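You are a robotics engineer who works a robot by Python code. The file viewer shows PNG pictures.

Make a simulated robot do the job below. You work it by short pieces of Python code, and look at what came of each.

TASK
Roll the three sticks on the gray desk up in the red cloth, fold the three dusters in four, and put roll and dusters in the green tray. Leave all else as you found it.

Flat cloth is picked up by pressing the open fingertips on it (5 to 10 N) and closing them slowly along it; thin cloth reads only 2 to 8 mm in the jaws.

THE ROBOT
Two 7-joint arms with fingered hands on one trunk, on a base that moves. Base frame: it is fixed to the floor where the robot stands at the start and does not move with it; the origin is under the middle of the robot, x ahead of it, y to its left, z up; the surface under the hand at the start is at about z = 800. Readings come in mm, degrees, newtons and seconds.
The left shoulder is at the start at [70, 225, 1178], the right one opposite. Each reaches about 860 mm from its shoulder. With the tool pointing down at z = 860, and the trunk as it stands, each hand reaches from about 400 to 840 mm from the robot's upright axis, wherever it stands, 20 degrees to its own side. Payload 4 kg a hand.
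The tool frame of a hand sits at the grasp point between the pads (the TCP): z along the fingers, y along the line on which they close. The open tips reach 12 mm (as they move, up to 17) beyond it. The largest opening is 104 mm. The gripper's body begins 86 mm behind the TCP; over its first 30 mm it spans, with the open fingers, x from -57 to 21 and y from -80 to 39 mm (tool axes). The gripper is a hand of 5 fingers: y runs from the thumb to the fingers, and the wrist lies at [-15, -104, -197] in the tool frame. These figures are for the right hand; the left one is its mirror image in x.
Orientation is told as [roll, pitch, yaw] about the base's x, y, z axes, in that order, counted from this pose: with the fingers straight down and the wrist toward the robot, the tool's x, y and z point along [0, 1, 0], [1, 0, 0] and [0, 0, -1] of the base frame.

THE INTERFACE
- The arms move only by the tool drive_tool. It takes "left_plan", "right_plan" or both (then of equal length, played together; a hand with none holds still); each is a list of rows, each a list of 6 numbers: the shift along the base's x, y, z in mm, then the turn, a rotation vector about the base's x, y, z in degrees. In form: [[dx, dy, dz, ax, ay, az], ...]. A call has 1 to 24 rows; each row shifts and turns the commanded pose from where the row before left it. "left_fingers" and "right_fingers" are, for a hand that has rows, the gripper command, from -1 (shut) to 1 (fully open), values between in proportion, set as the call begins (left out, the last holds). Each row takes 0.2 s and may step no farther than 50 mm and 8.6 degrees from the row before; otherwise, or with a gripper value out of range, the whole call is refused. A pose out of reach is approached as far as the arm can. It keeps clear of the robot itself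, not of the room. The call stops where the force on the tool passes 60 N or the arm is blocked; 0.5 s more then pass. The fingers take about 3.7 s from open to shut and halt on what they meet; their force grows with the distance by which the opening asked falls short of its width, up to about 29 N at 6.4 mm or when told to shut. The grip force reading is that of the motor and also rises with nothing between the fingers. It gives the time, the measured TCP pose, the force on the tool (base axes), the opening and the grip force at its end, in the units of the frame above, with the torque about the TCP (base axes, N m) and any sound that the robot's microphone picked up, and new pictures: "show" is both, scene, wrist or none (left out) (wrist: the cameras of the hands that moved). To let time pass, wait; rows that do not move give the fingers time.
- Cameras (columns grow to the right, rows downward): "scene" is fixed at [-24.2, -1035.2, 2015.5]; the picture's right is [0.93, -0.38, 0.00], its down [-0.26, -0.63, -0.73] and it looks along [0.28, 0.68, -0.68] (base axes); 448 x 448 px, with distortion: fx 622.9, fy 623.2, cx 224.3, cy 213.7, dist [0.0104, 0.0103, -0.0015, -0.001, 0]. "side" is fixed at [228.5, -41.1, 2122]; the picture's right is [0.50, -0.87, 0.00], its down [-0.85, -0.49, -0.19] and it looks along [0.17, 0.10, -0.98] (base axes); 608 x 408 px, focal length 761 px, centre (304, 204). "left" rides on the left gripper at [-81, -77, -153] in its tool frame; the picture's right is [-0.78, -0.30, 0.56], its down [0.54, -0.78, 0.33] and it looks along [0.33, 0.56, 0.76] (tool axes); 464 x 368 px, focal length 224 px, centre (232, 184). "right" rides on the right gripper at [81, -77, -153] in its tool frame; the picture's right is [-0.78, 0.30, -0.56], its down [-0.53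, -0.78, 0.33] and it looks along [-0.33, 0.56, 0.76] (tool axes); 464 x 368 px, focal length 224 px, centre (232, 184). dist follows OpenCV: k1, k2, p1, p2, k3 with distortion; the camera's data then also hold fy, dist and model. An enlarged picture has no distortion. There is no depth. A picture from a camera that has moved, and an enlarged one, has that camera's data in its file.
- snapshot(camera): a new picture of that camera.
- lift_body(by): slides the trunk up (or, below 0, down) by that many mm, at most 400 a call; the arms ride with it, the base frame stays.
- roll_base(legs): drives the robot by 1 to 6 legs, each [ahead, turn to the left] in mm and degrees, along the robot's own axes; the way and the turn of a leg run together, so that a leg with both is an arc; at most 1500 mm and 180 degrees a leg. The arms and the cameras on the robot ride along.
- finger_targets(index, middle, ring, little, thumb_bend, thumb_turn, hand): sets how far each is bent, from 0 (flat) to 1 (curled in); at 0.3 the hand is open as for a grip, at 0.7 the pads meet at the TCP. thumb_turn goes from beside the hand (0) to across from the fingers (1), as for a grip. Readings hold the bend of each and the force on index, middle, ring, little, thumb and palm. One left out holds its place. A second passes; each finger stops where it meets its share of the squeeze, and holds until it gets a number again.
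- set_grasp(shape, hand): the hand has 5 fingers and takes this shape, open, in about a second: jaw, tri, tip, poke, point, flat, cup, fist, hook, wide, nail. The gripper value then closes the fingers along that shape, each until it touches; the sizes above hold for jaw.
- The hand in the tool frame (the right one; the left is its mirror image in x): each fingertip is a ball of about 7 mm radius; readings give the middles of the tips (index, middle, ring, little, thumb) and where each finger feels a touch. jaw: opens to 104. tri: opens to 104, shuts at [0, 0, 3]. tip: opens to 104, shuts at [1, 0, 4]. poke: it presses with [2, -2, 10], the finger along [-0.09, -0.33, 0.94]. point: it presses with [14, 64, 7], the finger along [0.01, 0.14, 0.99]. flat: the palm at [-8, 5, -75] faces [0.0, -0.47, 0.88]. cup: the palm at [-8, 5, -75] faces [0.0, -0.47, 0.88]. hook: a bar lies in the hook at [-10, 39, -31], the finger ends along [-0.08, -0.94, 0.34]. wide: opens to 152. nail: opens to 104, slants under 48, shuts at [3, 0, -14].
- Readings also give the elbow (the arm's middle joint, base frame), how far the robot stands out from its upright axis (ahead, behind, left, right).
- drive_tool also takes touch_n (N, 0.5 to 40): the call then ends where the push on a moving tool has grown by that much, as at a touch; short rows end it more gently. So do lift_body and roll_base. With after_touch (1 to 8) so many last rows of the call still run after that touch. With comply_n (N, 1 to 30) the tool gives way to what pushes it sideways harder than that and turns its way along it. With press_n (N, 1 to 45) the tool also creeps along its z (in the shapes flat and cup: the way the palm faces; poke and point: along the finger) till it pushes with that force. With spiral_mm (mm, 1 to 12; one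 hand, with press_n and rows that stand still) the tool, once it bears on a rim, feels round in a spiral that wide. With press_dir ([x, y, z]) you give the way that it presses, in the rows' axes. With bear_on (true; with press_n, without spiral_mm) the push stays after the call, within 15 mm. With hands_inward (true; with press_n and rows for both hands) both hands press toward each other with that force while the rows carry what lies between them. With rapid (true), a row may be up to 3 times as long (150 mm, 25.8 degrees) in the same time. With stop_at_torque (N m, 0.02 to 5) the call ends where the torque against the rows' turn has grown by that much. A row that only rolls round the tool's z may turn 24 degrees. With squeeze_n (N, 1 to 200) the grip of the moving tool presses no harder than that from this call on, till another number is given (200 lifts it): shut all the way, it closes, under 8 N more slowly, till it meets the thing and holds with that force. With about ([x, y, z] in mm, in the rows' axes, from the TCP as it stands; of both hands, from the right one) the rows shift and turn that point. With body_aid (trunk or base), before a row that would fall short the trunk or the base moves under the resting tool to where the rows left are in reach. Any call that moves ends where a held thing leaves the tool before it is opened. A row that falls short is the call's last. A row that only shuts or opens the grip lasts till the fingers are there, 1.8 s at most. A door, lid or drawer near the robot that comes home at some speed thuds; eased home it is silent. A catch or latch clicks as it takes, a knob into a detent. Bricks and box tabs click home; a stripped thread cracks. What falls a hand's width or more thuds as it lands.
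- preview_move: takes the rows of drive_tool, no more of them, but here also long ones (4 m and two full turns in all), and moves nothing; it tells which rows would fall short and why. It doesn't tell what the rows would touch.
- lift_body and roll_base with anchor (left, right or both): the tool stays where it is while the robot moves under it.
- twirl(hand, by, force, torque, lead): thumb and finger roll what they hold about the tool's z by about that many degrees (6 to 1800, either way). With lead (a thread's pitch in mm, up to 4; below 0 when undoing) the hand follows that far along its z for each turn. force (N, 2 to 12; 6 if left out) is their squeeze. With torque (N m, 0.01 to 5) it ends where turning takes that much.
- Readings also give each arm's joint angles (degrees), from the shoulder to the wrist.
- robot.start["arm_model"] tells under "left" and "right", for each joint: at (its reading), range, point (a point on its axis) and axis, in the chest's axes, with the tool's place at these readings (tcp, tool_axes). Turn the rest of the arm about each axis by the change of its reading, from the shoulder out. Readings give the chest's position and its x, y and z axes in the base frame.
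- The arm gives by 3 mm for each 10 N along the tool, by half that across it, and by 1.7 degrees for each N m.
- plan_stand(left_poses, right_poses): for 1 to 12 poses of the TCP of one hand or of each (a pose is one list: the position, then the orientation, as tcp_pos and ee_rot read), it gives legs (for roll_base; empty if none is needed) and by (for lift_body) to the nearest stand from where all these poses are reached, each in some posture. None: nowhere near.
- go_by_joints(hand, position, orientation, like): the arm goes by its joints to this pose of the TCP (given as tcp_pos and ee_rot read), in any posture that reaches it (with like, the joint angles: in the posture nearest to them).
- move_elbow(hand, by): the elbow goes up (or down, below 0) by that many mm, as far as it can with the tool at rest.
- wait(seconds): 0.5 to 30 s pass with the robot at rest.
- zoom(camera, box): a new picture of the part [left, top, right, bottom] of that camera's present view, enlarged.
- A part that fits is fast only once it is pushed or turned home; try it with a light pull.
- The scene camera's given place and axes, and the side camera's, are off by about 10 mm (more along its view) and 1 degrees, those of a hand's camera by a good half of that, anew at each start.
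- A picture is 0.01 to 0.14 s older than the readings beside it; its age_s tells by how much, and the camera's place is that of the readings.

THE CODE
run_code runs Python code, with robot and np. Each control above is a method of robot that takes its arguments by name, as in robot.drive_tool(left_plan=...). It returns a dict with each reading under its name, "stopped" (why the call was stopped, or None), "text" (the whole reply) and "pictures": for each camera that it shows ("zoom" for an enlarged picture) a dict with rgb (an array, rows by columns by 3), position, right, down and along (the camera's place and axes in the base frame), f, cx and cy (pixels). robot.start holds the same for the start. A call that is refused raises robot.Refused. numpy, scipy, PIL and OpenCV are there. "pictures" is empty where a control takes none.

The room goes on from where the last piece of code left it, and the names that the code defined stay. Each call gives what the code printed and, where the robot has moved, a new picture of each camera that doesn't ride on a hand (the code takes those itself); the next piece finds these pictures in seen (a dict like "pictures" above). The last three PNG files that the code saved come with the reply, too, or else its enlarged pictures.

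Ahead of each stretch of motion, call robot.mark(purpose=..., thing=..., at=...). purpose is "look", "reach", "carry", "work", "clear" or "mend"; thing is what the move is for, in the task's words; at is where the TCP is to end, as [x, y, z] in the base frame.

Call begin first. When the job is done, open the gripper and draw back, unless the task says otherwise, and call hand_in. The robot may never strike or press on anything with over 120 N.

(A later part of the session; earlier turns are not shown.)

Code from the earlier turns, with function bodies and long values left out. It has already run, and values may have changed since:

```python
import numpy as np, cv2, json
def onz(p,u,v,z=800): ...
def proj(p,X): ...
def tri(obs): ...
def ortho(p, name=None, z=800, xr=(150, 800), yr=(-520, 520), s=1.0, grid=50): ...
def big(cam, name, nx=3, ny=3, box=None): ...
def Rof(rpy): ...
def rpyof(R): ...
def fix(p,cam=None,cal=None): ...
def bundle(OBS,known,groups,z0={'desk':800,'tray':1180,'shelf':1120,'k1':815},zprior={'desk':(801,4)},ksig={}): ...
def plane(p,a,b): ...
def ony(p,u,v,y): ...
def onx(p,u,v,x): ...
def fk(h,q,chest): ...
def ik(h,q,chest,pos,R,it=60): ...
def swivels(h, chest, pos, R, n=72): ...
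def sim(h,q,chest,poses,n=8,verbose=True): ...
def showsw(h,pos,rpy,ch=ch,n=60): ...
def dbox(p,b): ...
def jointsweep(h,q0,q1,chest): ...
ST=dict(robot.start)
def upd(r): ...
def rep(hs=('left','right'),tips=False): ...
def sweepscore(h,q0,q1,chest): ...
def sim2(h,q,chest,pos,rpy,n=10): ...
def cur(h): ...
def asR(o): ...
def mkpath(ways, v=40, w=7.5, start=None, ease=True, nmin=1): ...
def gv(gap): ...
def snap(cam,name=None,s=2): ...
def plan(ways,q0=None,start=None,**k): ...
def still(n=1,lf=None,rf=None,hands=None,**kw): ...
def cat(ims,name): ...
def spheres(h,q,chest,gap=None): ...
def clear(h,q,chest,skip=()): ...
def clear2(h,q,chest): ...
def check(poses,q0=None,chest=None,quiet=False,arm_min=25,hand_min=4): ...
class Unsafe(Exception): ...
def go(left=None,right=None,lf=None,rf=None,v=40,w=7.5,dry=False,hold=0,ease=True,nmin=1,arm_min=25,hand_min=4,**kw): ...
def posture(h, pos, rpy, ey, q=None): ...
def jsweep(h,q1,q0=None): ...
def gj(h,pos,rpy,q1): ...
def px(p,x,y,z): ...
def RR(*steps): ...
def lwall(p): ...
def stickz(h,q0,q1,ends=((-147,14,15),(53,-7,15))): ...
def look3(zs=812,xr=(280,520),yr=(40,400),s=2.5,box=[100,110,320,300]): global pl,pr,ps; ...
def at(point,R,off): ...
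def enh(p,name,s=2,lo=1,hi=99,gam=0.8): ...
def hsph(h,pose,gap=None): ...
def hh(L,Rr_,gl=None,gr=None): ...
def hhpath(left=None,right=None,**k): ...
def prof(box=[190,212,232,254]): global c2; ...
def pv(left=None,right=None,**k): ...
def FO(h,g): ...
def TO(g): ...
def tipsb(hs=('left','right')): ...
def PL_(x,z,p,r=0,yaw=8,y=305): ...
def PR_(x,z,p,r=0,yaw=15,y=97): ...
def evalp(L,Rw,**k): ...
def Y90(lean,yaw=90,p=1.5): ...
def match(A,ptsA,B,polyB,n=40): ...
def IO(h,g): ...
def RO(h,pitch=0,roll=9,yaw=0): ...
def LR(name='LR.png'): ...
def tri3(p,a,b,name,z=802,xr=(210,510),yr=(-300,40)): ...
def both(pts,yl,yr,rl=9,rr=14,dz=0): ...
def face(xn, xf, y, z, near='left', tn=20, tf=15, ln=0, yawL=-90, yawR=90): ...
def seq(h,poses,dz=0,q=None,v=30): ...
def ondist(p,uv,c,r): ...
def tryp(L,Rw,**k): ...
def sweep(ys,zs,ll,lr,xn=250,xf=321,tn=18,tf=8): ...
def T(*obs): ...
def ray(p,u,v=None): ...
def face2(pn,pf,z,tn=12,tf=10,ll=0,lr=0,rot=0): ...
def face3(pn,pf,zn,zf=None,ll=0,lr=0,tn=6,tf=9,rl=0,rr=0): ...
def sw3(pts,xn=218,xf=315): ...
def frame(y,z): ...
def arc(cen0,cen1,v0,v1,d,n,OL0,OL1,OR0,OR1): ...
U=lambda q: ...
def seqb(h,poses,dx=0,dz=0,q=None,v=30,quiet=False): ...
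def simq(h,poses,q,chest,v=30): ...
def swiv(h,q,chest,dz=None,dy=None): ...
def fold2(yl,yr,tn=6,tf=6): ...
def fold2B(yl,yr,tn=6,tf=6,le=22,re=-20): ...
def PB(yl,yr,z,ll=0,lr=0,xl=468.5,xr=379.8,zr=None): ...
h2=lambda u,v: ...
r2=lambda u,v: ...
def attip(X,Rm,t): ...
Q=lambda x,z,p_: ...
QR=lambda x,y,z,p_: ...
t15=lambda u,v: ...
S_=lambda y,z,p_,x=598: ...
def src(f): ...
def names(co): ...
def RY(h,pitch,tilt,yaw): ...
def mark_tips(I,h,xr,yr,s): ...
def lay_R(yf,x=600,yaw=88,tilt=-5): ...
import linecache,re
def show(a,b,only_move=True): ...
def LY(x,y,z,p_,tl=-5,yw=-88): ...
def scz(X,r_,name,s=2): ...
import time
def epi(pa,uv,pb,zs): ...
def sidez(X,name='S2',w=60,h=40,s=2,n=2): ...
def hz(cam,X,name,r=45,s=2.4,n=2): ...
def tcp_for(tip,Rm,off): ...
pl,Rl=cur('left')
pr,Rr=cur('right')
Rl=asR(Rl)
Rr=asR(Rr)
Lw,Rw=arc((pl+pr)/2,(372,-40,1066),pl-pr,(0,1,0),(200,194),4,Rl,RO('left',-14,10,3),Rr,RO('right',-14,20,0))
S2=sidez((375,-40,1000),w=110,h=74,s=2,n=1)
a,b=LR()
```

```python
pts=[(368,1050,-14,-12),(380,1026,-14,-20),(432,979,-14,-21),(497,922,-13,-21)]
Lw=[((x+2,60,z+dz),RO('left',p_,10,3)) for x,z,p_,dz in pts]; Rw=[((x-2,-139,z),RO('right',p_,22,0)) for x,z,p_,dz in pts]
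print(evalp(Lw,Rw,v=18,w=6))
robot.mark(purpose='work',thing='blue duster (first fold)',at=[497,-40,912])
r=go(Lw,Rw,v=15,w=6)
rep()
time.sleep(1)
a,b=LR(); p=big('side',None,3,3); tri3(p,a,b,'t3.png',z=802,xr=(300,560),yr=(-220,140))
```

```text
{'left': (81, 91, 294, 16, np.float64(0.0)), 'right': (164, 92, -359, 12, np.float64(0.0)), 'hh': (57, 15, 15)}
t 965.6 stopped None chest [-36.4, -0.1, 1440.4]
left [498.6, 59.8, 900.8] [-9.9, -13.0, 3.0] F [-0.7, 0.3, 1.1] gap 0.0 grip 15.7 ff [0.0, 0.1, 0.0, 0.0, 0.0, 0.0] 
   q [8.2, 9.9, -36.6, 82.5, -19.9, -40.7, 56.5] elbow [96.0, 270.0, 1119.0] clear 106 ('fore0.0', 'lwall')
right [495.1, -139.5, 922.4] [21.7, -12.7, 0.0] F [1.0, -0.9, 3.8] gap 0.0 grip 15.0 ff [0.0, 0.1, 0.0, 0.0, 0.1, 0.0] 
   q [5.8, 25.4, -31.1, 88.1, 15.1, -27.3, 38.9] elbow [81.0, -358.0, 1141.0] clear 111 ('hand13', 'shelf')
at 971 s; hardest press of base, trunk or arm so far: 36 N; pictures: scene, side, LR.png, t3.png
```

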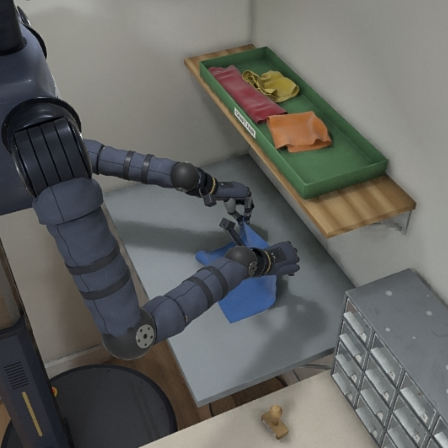

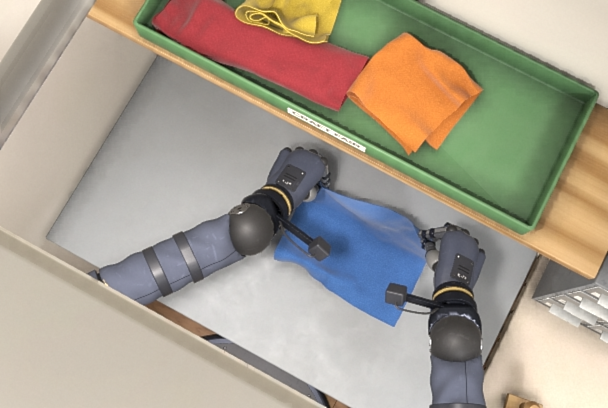

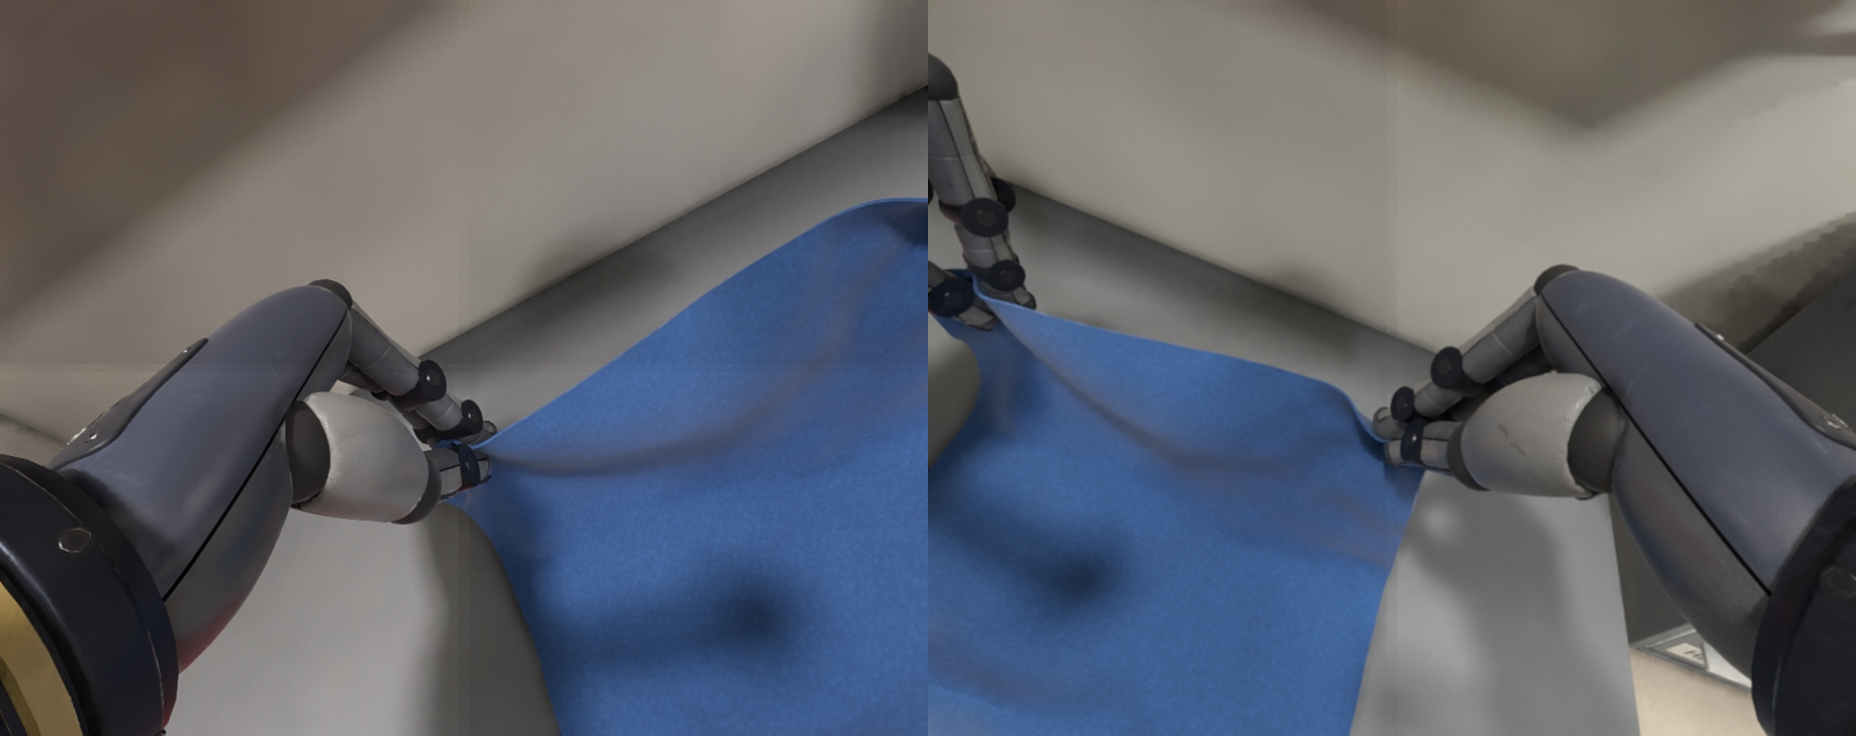

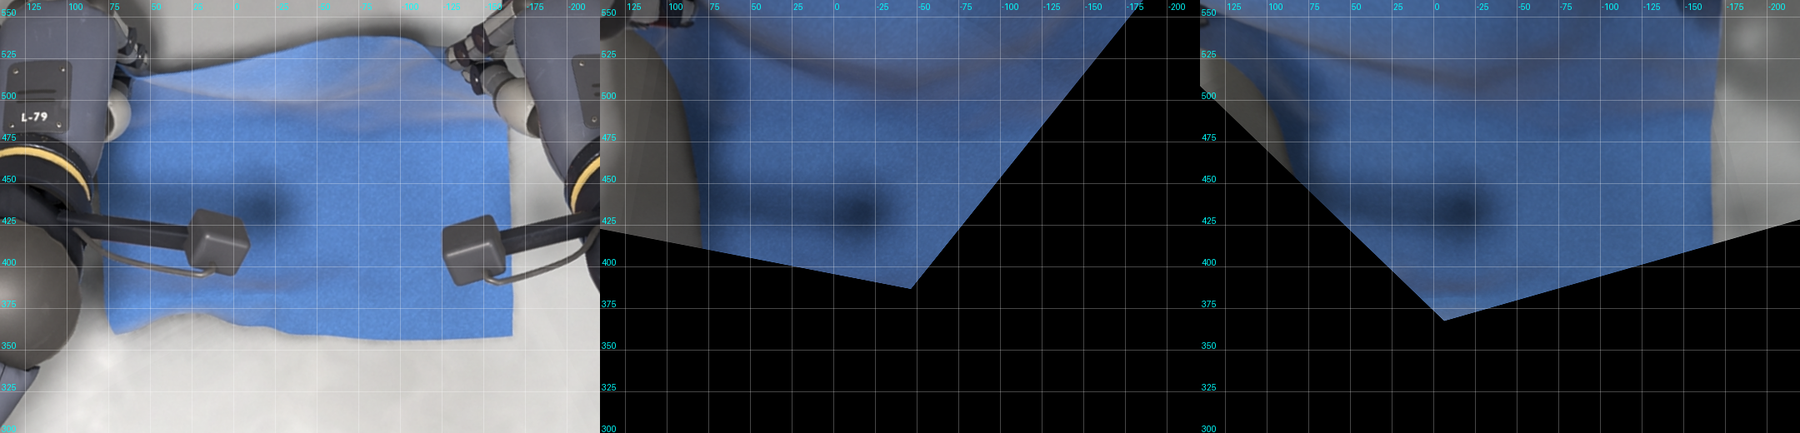

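```python
S2=sidez((370,10,802),w=60,h=40,s=2,n=2)
C=scz((370,10,802),30,'C',s=2)
```

```text
C (448, 448, 3) 4647.8 353.0 -211.2
at 971 s; hardest press of base, trunk or arm so far: 36 N; pictures: S2_e.png, C.png, C_e.png
```

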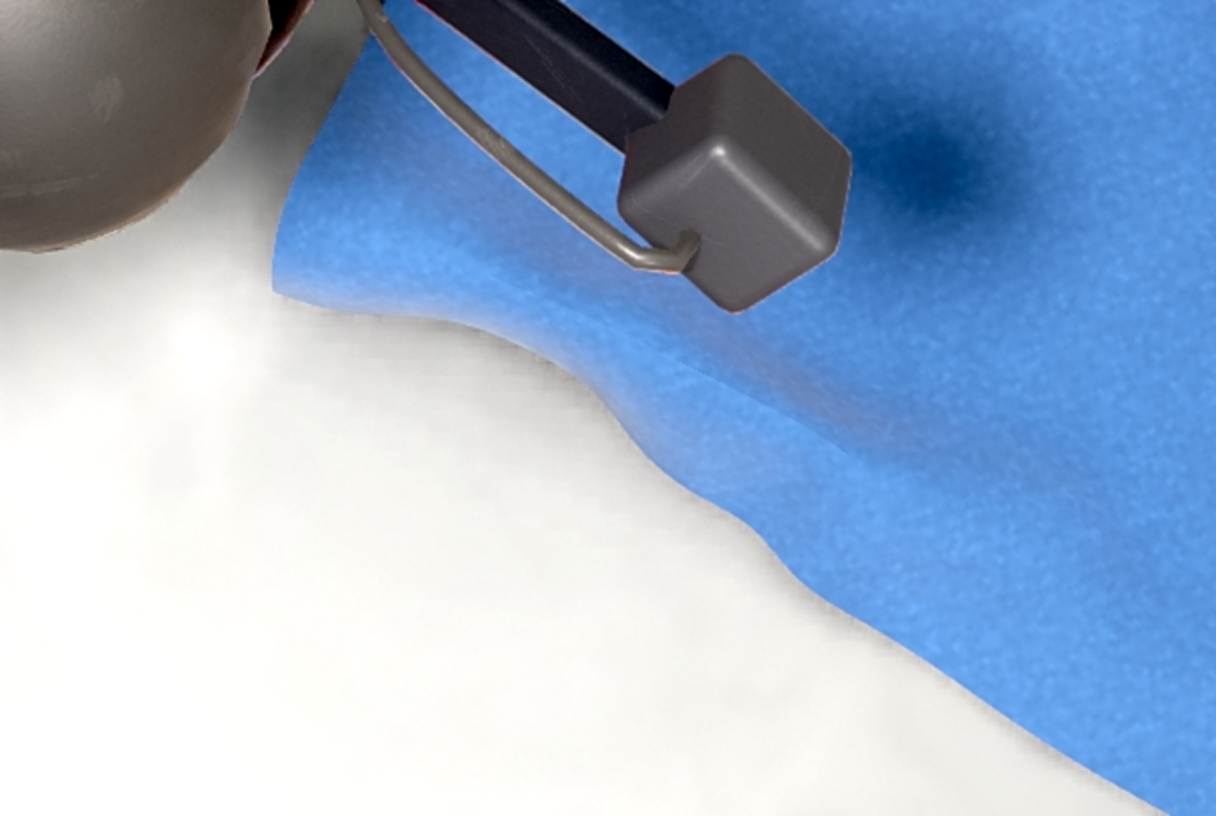

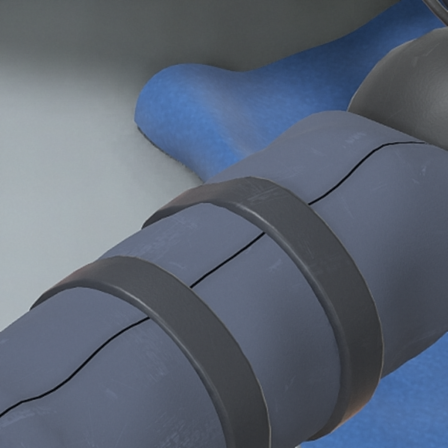

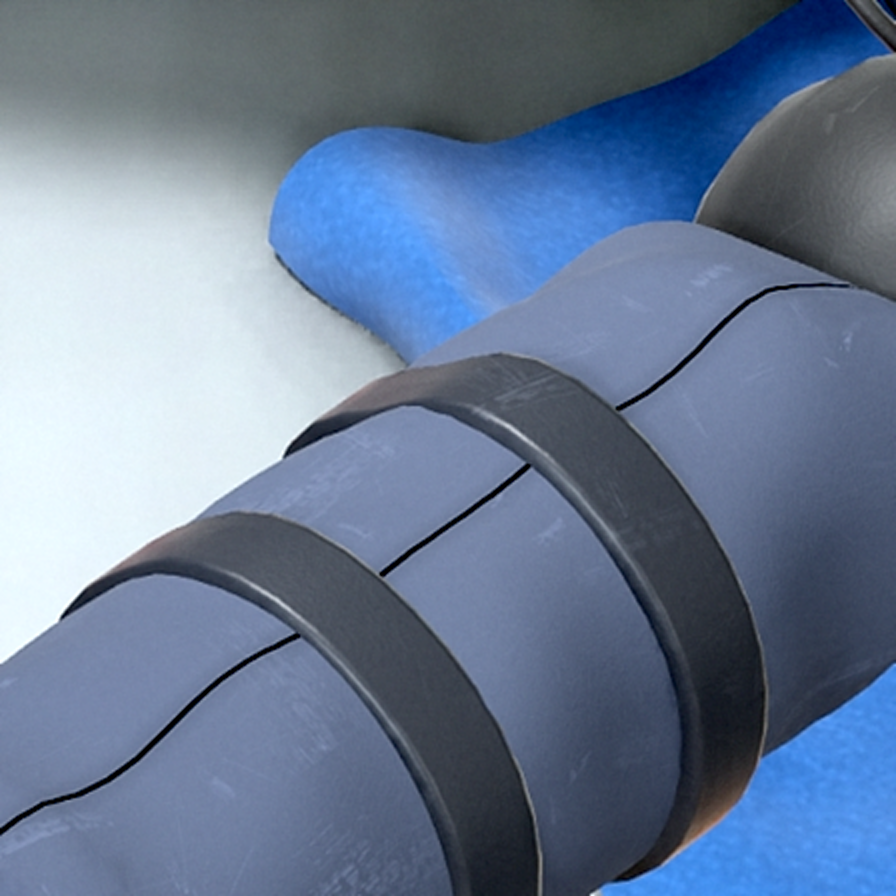

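```python
Lw=[((548,60,897),RO('left',-13,10,3))]; Rw=[((543,-139,918),RO('right',-13,22,0))]
print(evalp(Lw,Rw,v=12,w=6))
robot.mark(purpose='work',thing='blue duster (first fold)',at=[545,-40,908])
r=go(Lw,Rw,v=12,w=6)
rep()
time.sleep(0.5)
p=big('side',None,3,3); tri3(p,None,None,'t3.png',z=802,xr=(320,560),yr=(-220,140))
C=scz((380,10,802),30,'C',s=2)
```

```text
{'left': (108, 92, 268, 31, np.float64(0.0)), 'right': (122, 80, -348, 47, np.float64(0.0)), 'hh': (66, 15, 15)}
t 972.3 stopped None chest [-36.5, -0.1, 1440.4]
left [548.0, 59.5, 897.3] [-9.9, -13.0, 3.0] F [-0.4, 0.5, -1.8] gap 0.0 grip 14.7 ff [0.0, 0.0, 0.1, 0.0, 0.1, 0.1] 
   q [15.9, 7.2, -36.1, 71.6, -16.7, -37.1, 54.8] elbow [140.0, 254.0, 1129.0] clear 92 ('hand14', 'shelf')
right [542.8, -138.9, 918.0] [22.3, -13.0, -0.1] F [-0.1, 0.3, 3.3] gap 0.0 grip 15.0 ff [0.0, 0.1, 0.0, 0.0, 0.1, 0.0] 
   q [14.7, 23.9, -35.0, 77.5, 20.9, -24.1, 36.2] elbow [127.0, -348.0, 1148.0] clear 80 ('hand15', 'shelf')
C (448, 448, 3) 4647.8 330.4 -203.7
at 975 s; hardest press of base, trunk or arm so far: 36 N; pictures: scene, side, t3.png, C.png, C_e.png
```

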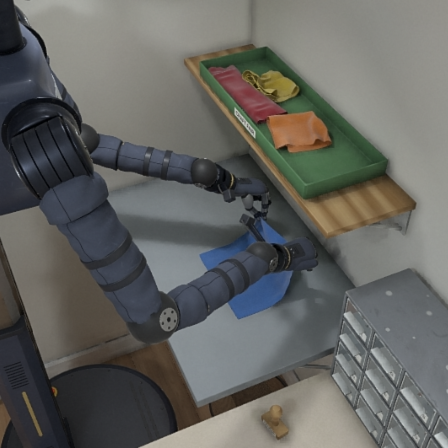

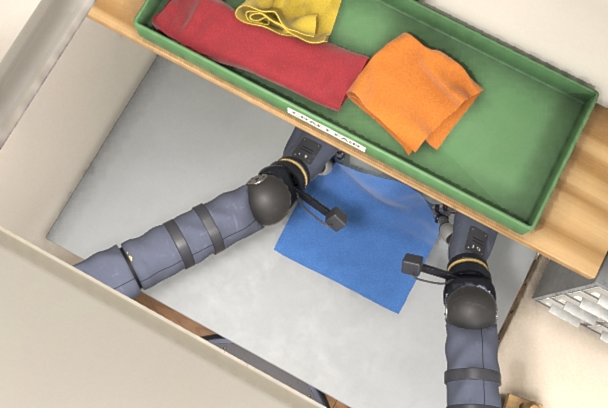

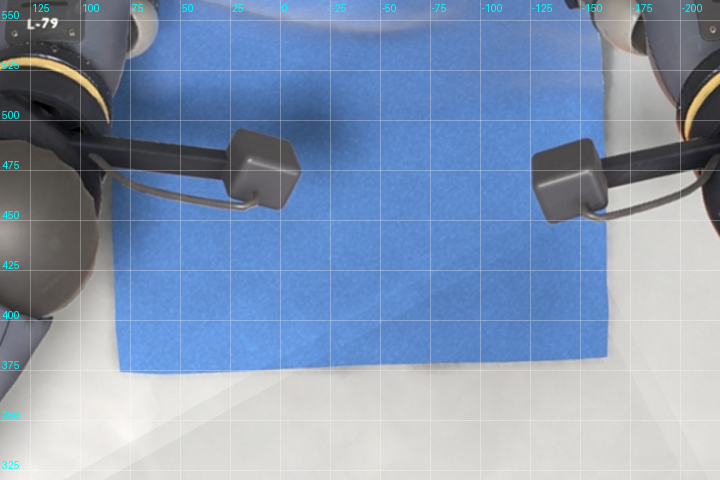

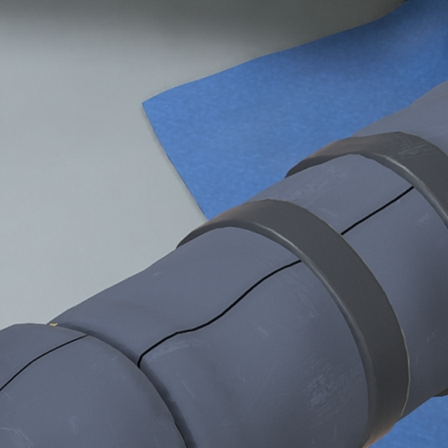

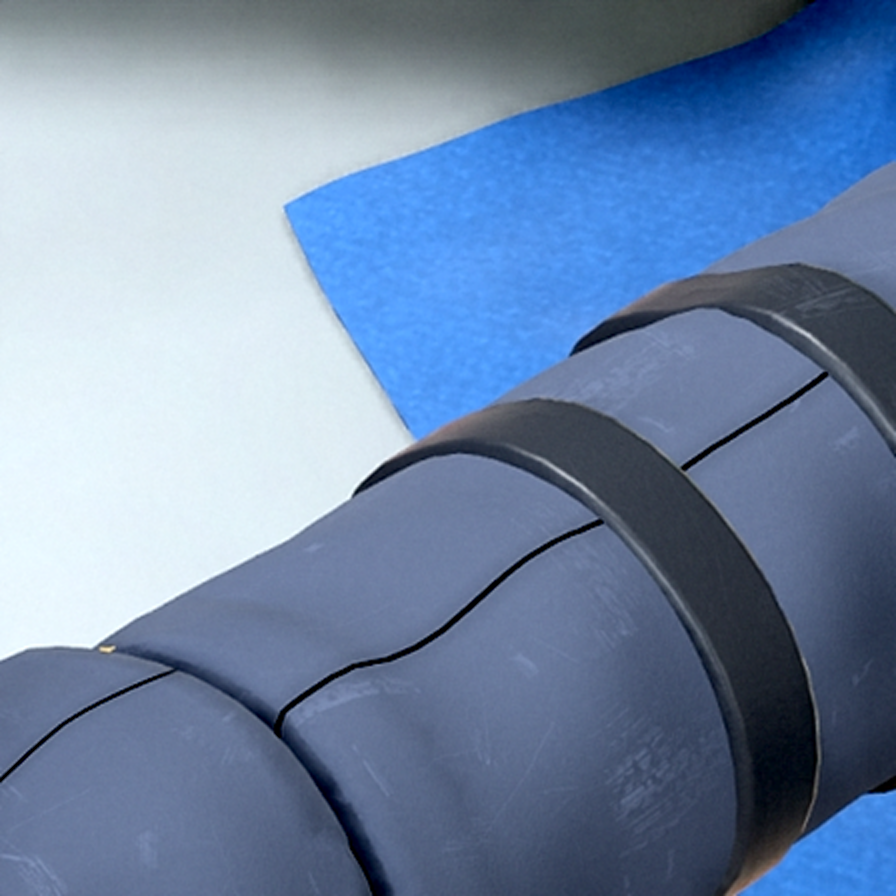

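```python
Lw=[((x,y,z),RO('left',p_,9,3)) for x,y,z,p_ in [(503,59,894,-14),(464,58,881,-16),(428,57,857,-19),(400,56,825,-22)]]
Rw=[((x,y,z),RO('right',p_,ro,0)) for x,y,z,p_,ro in [(502,-140,913,-13,21),(462,-141,895,-14,20),(424,-142,864,-15,19),(394,-143,826,-16,18)]]
print(evalp(Lw,Rw,v=15,w=5)); seq('left',Lw); seq('right',Rw)
robot.mark(purpose='work',thing='blue duster (first fold)',at=[397,-43,826])
r=go(Lw,Rw,v=14,w=5,hand_min=0)
rep()
time.sleep(0.5)
a,b=LR(); p=big('side',None,3,3); tri3(p,a,b,'t3.png',z=806,xr=(320,560),yr=(-220,140))
```

```text
{'left': (114, 42, 261, 23, np.float64(0.0)), 'right': (129, 46, -308, 39, np.float64(0.0)), 'hh': (47, 15, 15)}
   left [503  59 894] q [  8.   8. -36.  80. -23. -39.  57.] elb [  96.  261. 1118.] err 0.0 mg 31 arm 115 ('fore0.0', 'lwall') hand 110 ('hand14', 'shelf')
   left [464  58 881] q [  1.   8. -35.  83. -32. -36.  62.] elb [  56.  260. 1113.] err 0.0 mg 31 arm 115 ('fore0.0', 'lwall') hand 103 ('hand10', 'desk')
   left [428  57 857] q [ -6.   5. -31.  82. -47. -29.  70.] elb [  15.  246. 1111.] err 0.0 mg 28 arm 121 ('fore0.0', 'lwall') hand 76 ('hand10', 'desk')
   left [400  56 825] q [-12.  -0. -24.  75. -75. -19.  89.] elb [ -15.  215. 1114.] err 0.0 mg 23 arm 144 ('fore0.0', 'lwall') hand 42 ('hand10', 'desk')
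   right [ 502 -140  913] q [  7.  24. -31.  85.  14. -26.  38.] elb [  86. -351. 1139.] err 0.0 mg 47 arm 142 ('fore0.8', 'shelf') hand 96 ('hand15', 'shelf')
   right [ 462 -141  895] q [ -1.  23. -28.  88.   8. -23.  39.] elb [  46. -345. 1133.] err 0.0 mg 46 arm 184 ('fore0.8', 'shelf') hand 117 ('hand10', 'desk')
   right [ 424 -142  864] q [ -8.  20. -25.  87.   2. -17.  39.] elb [  10. -330. 1128.] err 0.0 mg 43 arm 194 ('fore0.8', 'desk') hand 85 ('hand10', 'desk')
   right [ 394 -143  826] q [-12.  16. -22.  81.  -4.  -9.  37.] elb [ -13. -308. 1124.] err 0.0 mg 39 arm 164 ('fore0.8', 'desk') hand 46 ('hand10', 'desk')
t 978.7 stopped None chest [-36.1, 0.0, 1439.7]
left [401.1, 56.3, 824.7] [-9.3, -21.9, 3.2] F [0.4, -0.9, -0.9] gap 0.0 grip 15.3 ff [0.1, 0.1, 0.0, 0.0, 0.0, 0.1] 
   q [-5.6, 9.2, -39.9, 75.4, -67.9, -30.3, 97.7] elbow [17.0, 265.0, 1112.0] clear 110 ('fore0.0', 'lwall')
right [394.0, -143.2, 825.2] [18.2, -16.0, 0.2] F [0.5, 0.0, 3.9] gap 0.0 grip 15.1 ff [0.1, 0.0, 0.0, 0.1, 0.1, 0.1] 
   q [-11.6, 16.2, -22.1, 81.1, -2.2, -9.0, 36.1] elbow [-13.0, -310.0, 1124.0] clear 177 ('hand8', 'cab')
at 979 s; hardest press of base, trunk or arm so far: 36 N; pictures: scene, side, LR.png, t3.png
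```

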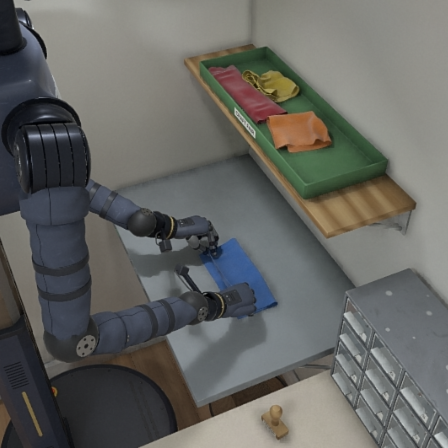

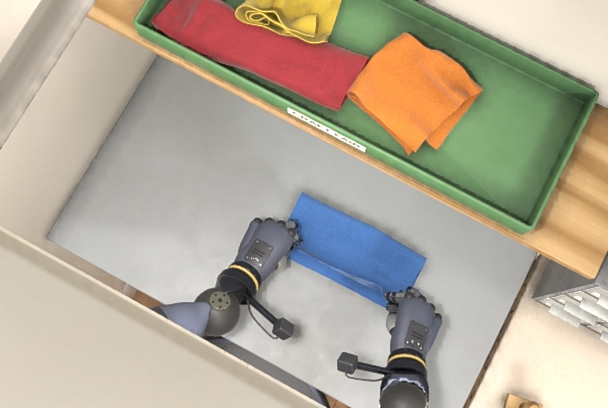

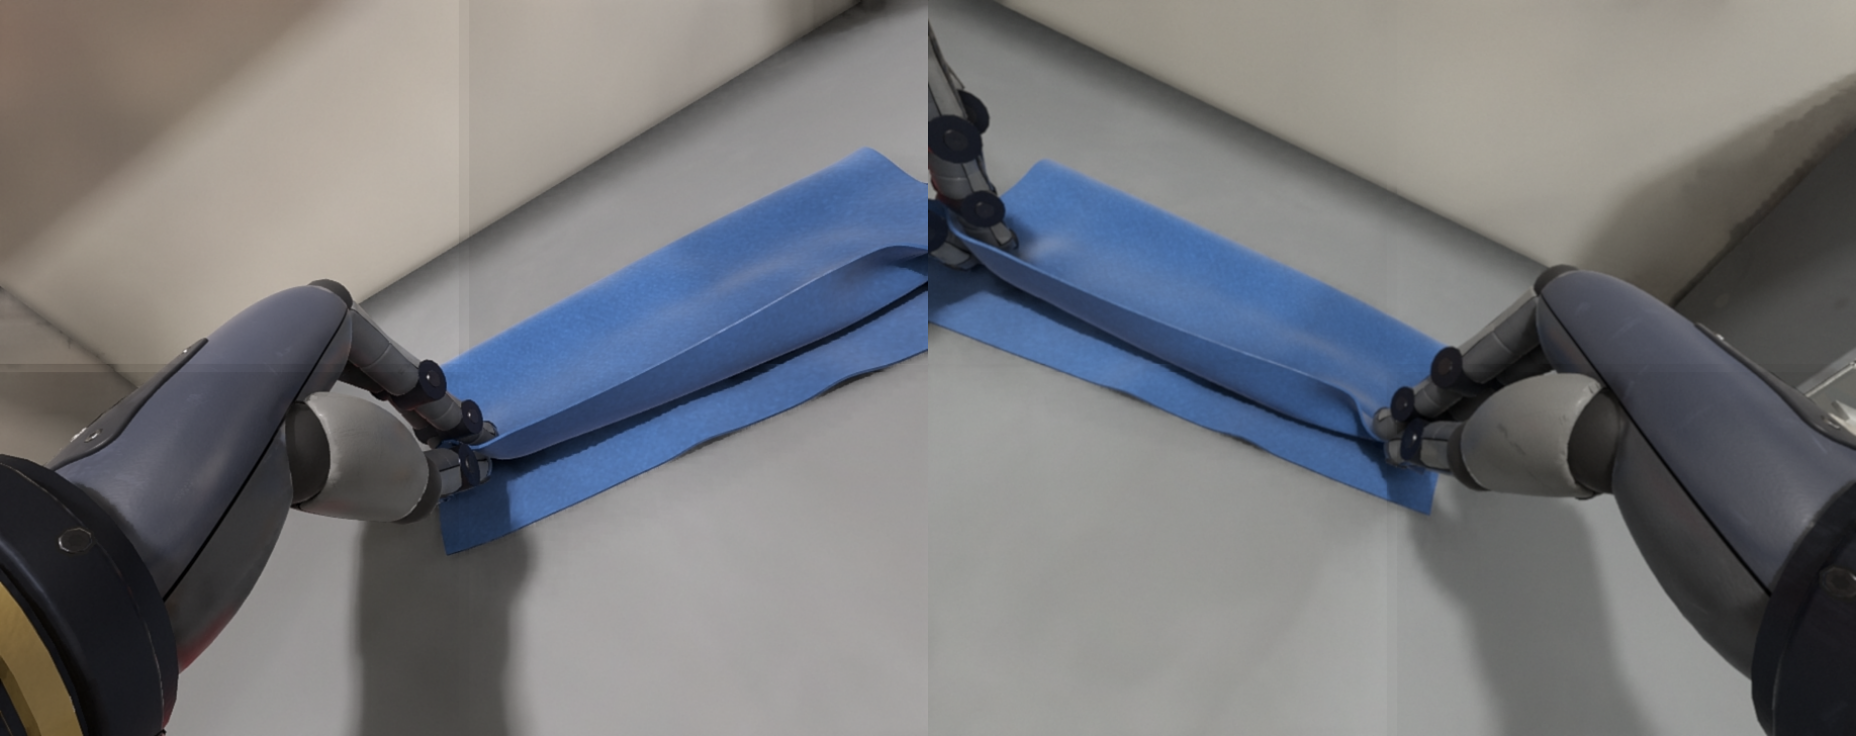

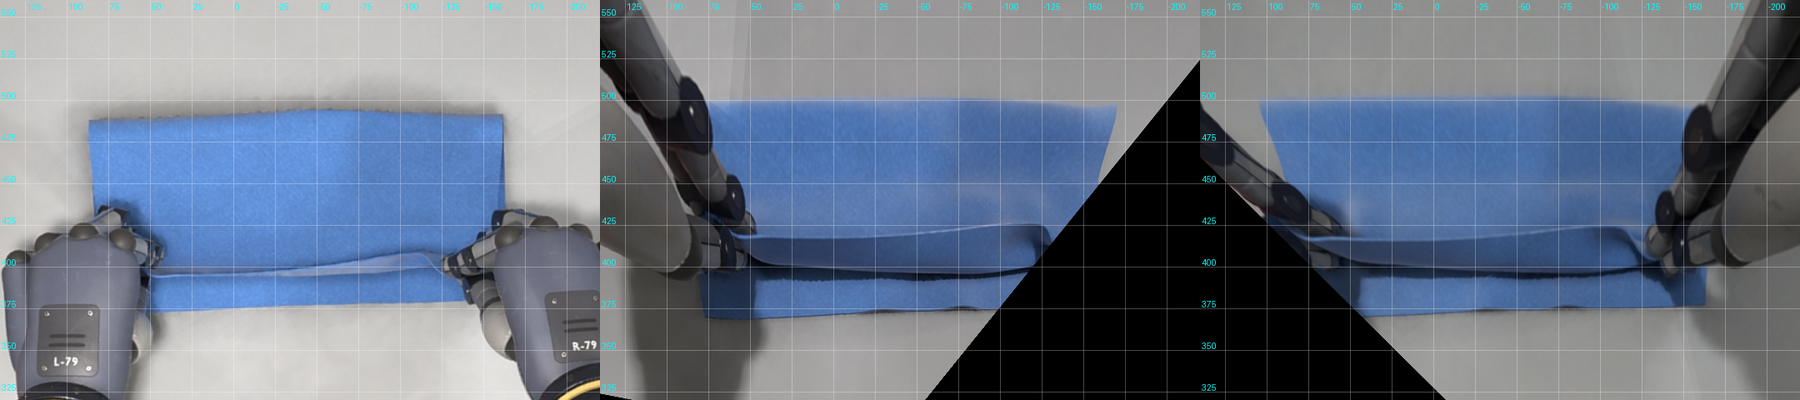

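```python
OL=RO('left',-23,9,3); OR_=RO('right',-18,18,0)
r=go([((398,58,823),OL)],[((391,-145.5,823),OR_)],v=3,hand_min=0)
robot.mark(purpose='clear',thing='blue duster (first fold done)',at=[365,-143,870])
Lw=[((388,58,823),OL),((372,58,826),OL),((360,62,840),RO('left',-21,9,3)),((358,75,868),RO('left',-17,10,0))]
Rw=[((381,-145,823),OR_),((365,-145,826),OR_),((354,-145,840),RO('right',-16,17,2)),((358,-140,868),RO('right',-12,14,10))]
print(evalp(Lw,Rw,v=9,w=5))
r=still(3,lf=gv(22),rf=gv(22))
r=go(Lw,Rw,v=9,w=5,hand_min=0)
rep()
time.sleep(0.8)
a,b=LR(); p=big('side',None,3,3); tri3(p,a,b,'t3.png',z=805,xr=(320,560),yr=(-220,140))
```

```text
{'left': (52, 38, 322, 32, np.float64(0.0)), 'right': (160, 42, -301, 37, np.float64(0.0)), 'hh': (49, 15, 15)}
{'left_mean force': [0.58, -0.67, -1.04], 'right_mean force': [0.4, 1.13, 3.47], 'hardest press of base, trunk or arm so far': '36 N', 'stops so far': 2}
t 983.7 stopped None chest [-36.2, 0.0, 1439.8]
left [357.5, 74.8, 868.4] [-9.8, -17.3, -0.2] F [-0.2, -0.3, -1.8] gap 21.0 grip 0.0 ff [0.0, 0.0, 0.0, 0.0, 0.0, 0.0] 
   q [-11.1, 19.5, -42.2, 94.9, -45.1, -35.3, 78.5] elbow [-13.0, 323.0, 1127.1] clear 52 ('fore0.0', 'lwall')
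right [357.3, -140.4, 868.2] [13.9, -11.6, 9.8] F [0.3, 0.1, 1.1] gap 23.4 grip 0.1 ff [0.0, 0.0, 0.0, 0.1, 0.1, 0.0] 
   q [-13.4, 28.0, -30.0, 97.2, 2.0, -22.1, 36.6] elbow [-18.0, -371.0, 1148.0] clear 199 ('hand8', 'cab')
at 984 s; hardest press of base, trunk or arm so far: 36 N; pictures: scene, side, LR.png, t3.png
```

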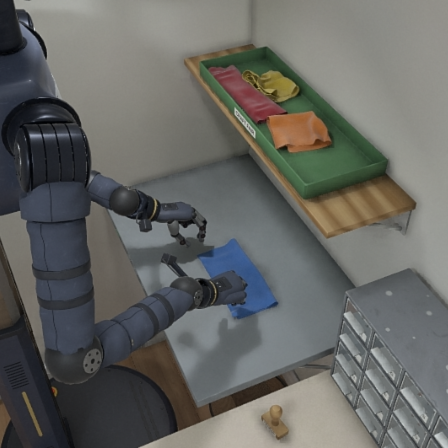

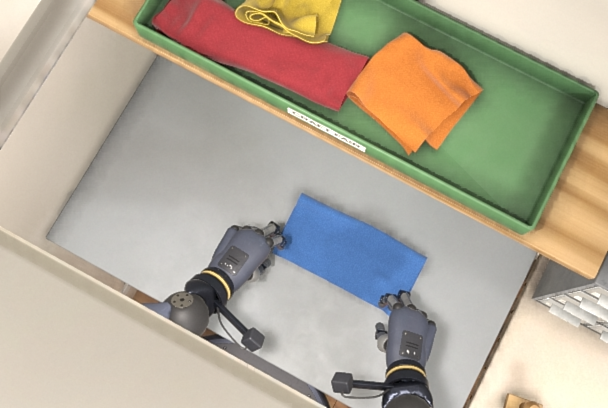

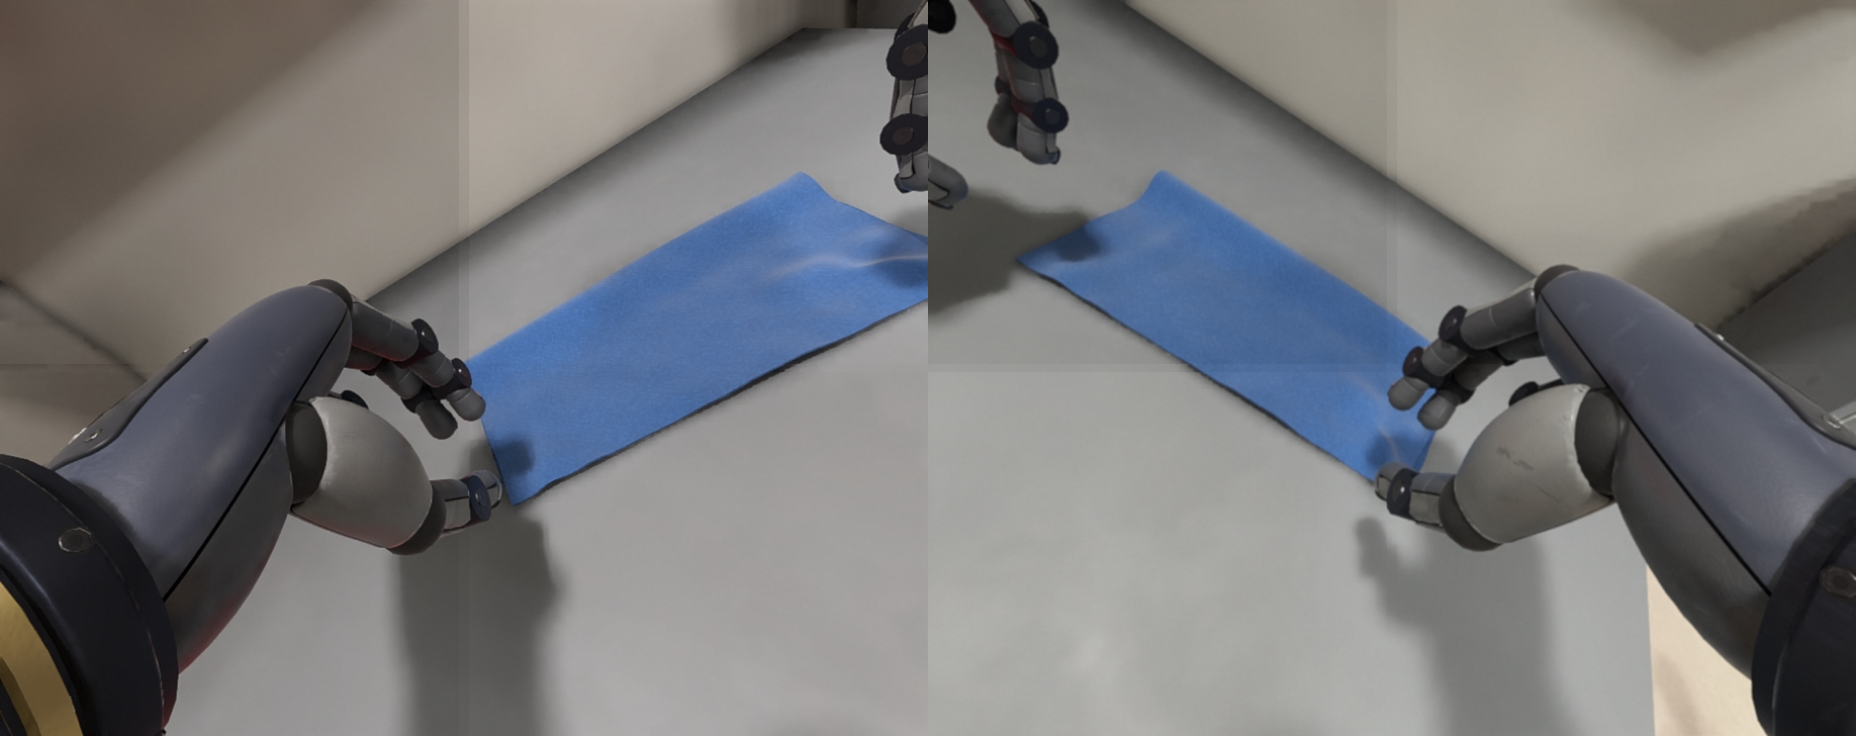

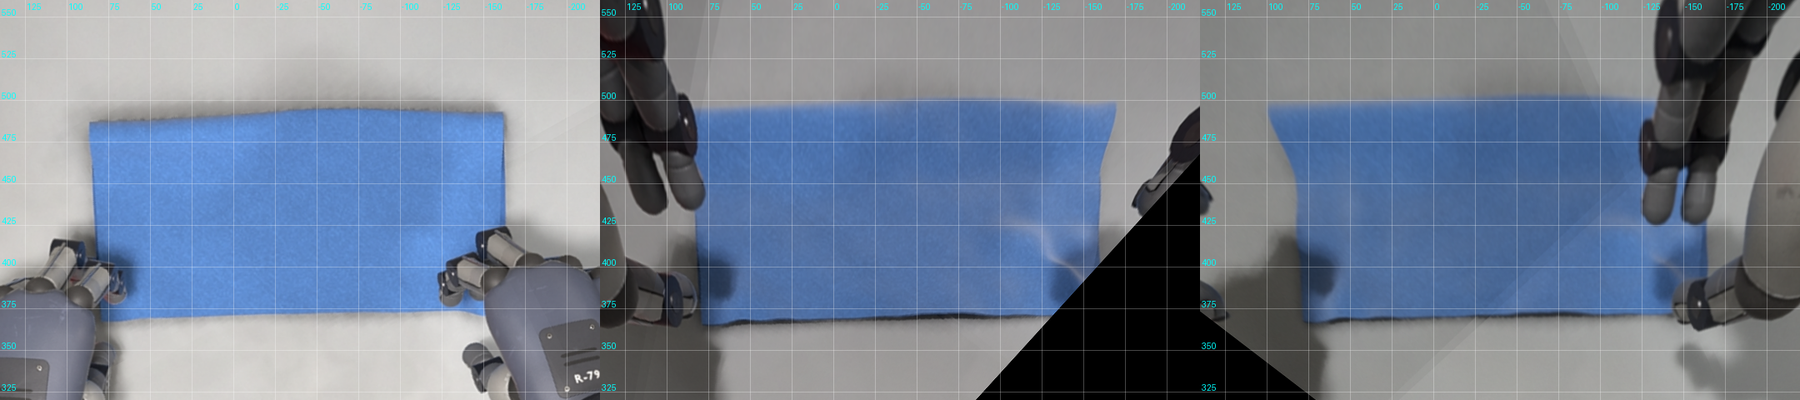

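```python
ks=sorted(int(k[4:]) for k in linecache.cache if re.fullmatch(r'code\d+',k)); print(ks[0],ks[-1],len(ks))
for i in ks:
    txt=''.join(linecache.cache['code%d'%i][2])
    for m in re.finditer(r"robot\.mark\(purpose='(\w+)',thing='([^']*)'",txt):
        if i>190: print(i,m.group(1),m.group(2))
```

```text
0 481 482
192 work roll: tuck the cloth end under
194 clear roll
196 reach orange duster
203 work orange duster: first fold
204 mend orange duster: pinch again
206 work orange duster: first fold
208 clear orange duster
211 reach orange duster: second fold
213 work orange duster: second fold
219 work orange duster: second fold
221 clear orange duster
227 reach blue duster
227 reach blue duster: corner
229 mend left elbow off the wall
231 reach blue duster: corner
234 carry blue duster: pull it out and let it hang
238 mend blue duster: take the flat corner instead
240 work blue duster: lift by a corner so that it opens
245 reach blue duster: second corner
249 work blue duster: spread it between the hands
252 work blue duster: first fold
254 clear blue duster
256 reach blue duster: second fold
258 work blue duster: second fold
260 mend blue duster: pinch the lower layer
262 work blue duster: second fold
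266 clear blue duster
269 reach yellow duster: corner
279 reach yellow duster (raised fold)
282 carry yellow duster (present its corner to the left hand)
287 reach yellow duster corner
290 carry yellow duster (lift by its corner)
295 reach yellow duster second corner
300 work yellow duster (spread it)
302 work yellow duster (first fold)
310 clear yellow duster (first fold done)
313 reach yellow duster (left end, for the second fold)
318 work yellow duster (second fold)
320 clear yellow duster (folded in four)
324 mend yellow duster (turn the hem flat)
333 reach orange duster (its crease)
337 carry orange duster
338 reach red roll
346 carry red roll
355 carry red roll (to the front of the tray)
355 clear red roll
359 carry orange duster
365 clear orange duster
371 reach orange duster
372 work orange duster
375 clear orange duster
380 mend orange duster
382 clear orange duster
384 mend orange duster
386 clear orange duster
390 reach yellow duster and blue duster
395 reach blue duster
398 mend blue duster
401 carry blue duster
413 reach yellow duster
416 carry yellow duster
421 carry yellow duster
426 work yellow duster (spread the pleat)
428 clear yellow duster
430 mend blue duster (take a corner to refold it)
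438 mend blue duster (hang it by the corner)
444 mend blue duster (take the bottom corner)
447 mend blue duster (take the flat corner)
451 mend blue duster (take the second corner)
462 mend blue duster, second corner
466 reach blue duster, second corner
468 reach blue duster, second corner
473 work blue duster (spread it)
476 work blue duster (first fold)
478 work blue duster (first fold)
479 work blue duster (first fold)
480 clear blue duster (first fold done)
at 984 s; hardest press of base, trunk or arm so far: 36 N; pictures: none, as the robot has not moved
```

```python
Rm=RO('right',-1.5,0,91.4)
Rw=[((385,-110,885),RO('right',-8,8,40)),((420,-58,868),RO('right',-3,2,78)),((431,-39.5,836),Rm)]
Lw=[((352,84,872),RO('left',-16,11,2)),((347,93,876),RO('left',-15,12,4)),((343,100,880),RO('left',-14,13,6))]
print(evalp(Lw,Rw,v=22),tryp(Lw,Rw,v=22)); seq('right',Rw); seq('left',Lw)
```

```text
{'left': (34, 90, 340, 43, np.float64(0.0)), 'right': (70, 70, -312, 35, np.float64(0.0)), 'hh': (85, 15, 15)} every row is in reach
   right [ 385 -110  885] q [ 21.  43. -68.  93.  33. -20.  19.] elb [ 132. -435. 1204.] err 0.0 mg 47 arm 178 ('fore0.8', 'shelf') hand 96 ('hand10', 'desk')
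   right [420 -58 868] q [  73.   15. -146.   71.   47.   15.   34.] elb [ 337. -300. 1331.] err 0.0 mg 1 arm 46 ('fore0.8', 'shelf') hand 84 ('hand14', 'shelf')
   right [431. -40. 836.] q [  67.    8. -146.   54.   18.   25.   53.] elb [ 330. -257. 1296.] err 0.0 mg 1 arm 42 ('fore0.5', 'shelf') hand 70 ('hand10', 'desk')
   left [352  84 872] q [-12.  21. -41.  97. -43. -36.  79.] elb [ -18.  329. 1130.] err 0.0 mg 44 arm 45 ('fore0.0', 'lwall') hand 94 ('hand10', 'desk')
   left [347  93 876] q [-13.  22. -41.  99. -41. -38.  79.] elb [ -24.  336. 1134.] err 0.0 mg 45 arm 39 ('fore0.0', 'lwall') hand 98 ('hand10', 'desk')
   left [343 100 880] q [-14.  23. -40. 101. -40. -39.  80.] elb [ -29.  340. 1136.] err 0.0 mg 43 arm 34 ('fore0.0', 'lwall') hand 103 ('hand10', 'desk')
at 984 s; hardest press of base, trunk or arm so far: 36 N; pictures: scene, side
```

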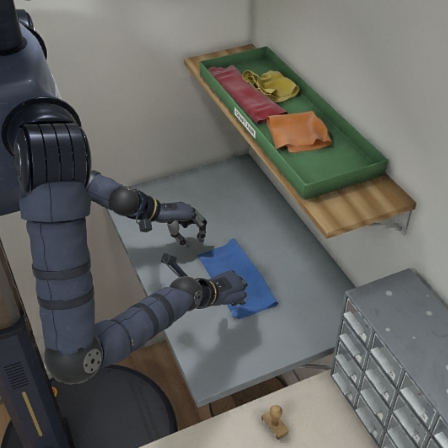

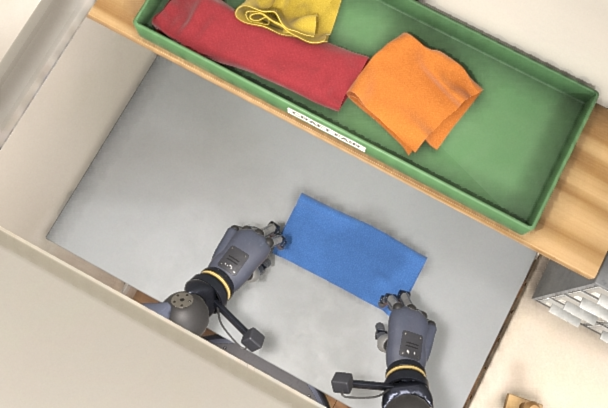

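```python
chest=np.array(ST['chest position'])
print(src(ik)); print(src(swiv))
qR=np.array(ST['right_joint angles'])
for nm,Rw in dict(
 a=[((375,-120,900),RO('right',6,-4,22)),((405,-75,895),RO('right',8,-12,58)),((428,-44,868),RO('right',2,-5,86)),((431,-39.5,836),Rm)],
 b=[((375,-120,900),RO('right',10,-12,15)),((405,-75,900),RO('right',14,-22,55)),((428,-44,872),RO('right',5,-10,86)),((431,-39.5,836),Rm)],
 c=[((380,-115,890),RO('right',0,0,30)),((415,-62,875),RO('right',0,-6,72)),((431,-39.5,836),Rm)]).items():
    for dz in (0,-30):
        q0=qR if dz==0 else swiv('right',qR,chest,dz)
        q,o=simq('right',Rw,q0,chest); print(nm,dz,q0.round(0),q.round(0),fk('right',q,chest)[2][3].round(0),o)
```

```text
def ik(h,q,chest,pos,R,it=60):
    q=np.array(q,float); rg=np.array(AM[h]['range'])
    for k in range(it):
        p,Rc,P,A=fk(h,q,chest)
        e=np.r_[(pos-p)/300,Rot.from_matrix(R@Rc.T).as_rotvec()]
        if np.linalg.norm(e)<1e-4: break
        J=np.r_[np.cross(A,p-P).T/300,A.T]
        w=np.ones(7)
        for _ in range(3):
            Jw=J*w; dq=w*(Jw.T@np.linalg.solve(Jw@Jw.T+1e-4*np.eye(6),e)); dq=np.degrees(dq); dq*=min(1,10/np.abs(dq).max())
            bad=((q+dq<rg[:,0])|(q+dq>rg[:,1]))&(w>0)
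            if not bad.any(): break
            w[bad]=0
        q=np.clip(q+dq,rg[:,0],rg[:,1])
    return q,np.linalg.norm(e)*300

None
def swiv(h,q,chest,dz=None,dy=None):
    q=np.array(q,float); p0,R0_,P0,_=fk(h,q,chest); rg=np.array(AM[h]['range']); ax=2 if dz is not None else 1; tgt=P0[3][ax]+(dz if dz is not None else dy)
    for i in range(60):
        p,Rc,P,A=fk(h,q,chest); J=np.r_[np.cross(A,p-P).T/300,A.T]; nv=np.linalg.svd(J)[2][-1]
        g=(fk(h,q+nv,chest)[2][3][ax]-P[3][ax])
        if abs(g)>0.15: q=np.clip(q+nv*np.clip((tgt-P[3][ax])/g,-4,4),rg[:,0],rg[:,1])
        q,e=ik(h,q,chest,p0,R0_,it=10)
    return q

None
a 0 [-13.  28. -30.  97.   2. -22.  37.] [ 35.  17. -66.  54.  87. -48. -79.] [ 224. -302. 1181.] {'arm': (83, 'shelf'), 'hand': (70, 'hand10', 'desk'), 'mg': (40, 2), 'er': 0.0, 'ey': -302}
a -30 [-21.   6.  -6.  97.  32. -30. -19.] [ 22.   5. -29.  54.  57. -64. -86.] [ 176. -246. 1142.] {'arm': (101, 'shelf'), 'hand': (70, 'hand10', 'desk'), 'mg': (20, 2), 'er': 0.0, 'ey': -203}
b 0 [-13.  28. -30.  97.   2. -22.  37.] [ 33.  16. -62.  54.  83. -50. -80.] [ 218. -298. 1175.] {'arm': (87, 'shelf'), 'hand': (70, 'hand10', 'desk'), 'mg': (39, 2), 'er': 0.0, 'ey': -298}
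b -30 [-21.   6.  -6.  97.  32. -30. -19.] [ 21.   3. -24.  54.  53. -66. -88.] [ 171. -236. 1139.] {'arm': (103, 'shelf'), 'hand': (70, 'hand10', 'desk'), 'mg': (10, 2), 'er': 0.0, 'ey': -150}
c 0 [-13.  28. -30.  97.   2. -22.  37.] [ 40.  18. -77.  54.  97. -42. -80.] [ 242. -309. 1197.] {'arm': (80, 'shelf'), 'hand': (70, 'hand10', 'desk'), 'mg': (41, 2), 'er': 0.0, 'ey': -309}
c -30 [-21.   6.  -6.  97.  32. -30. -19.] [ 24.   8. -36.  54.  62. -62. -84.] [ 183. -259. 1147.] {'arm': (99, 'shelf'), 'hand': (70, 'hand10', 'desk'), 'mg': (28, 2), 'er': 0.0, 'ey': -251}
at 984 s; hardest press of base, trunk or arm so far: 36 N; pictures: none, as the robot has not moved
```

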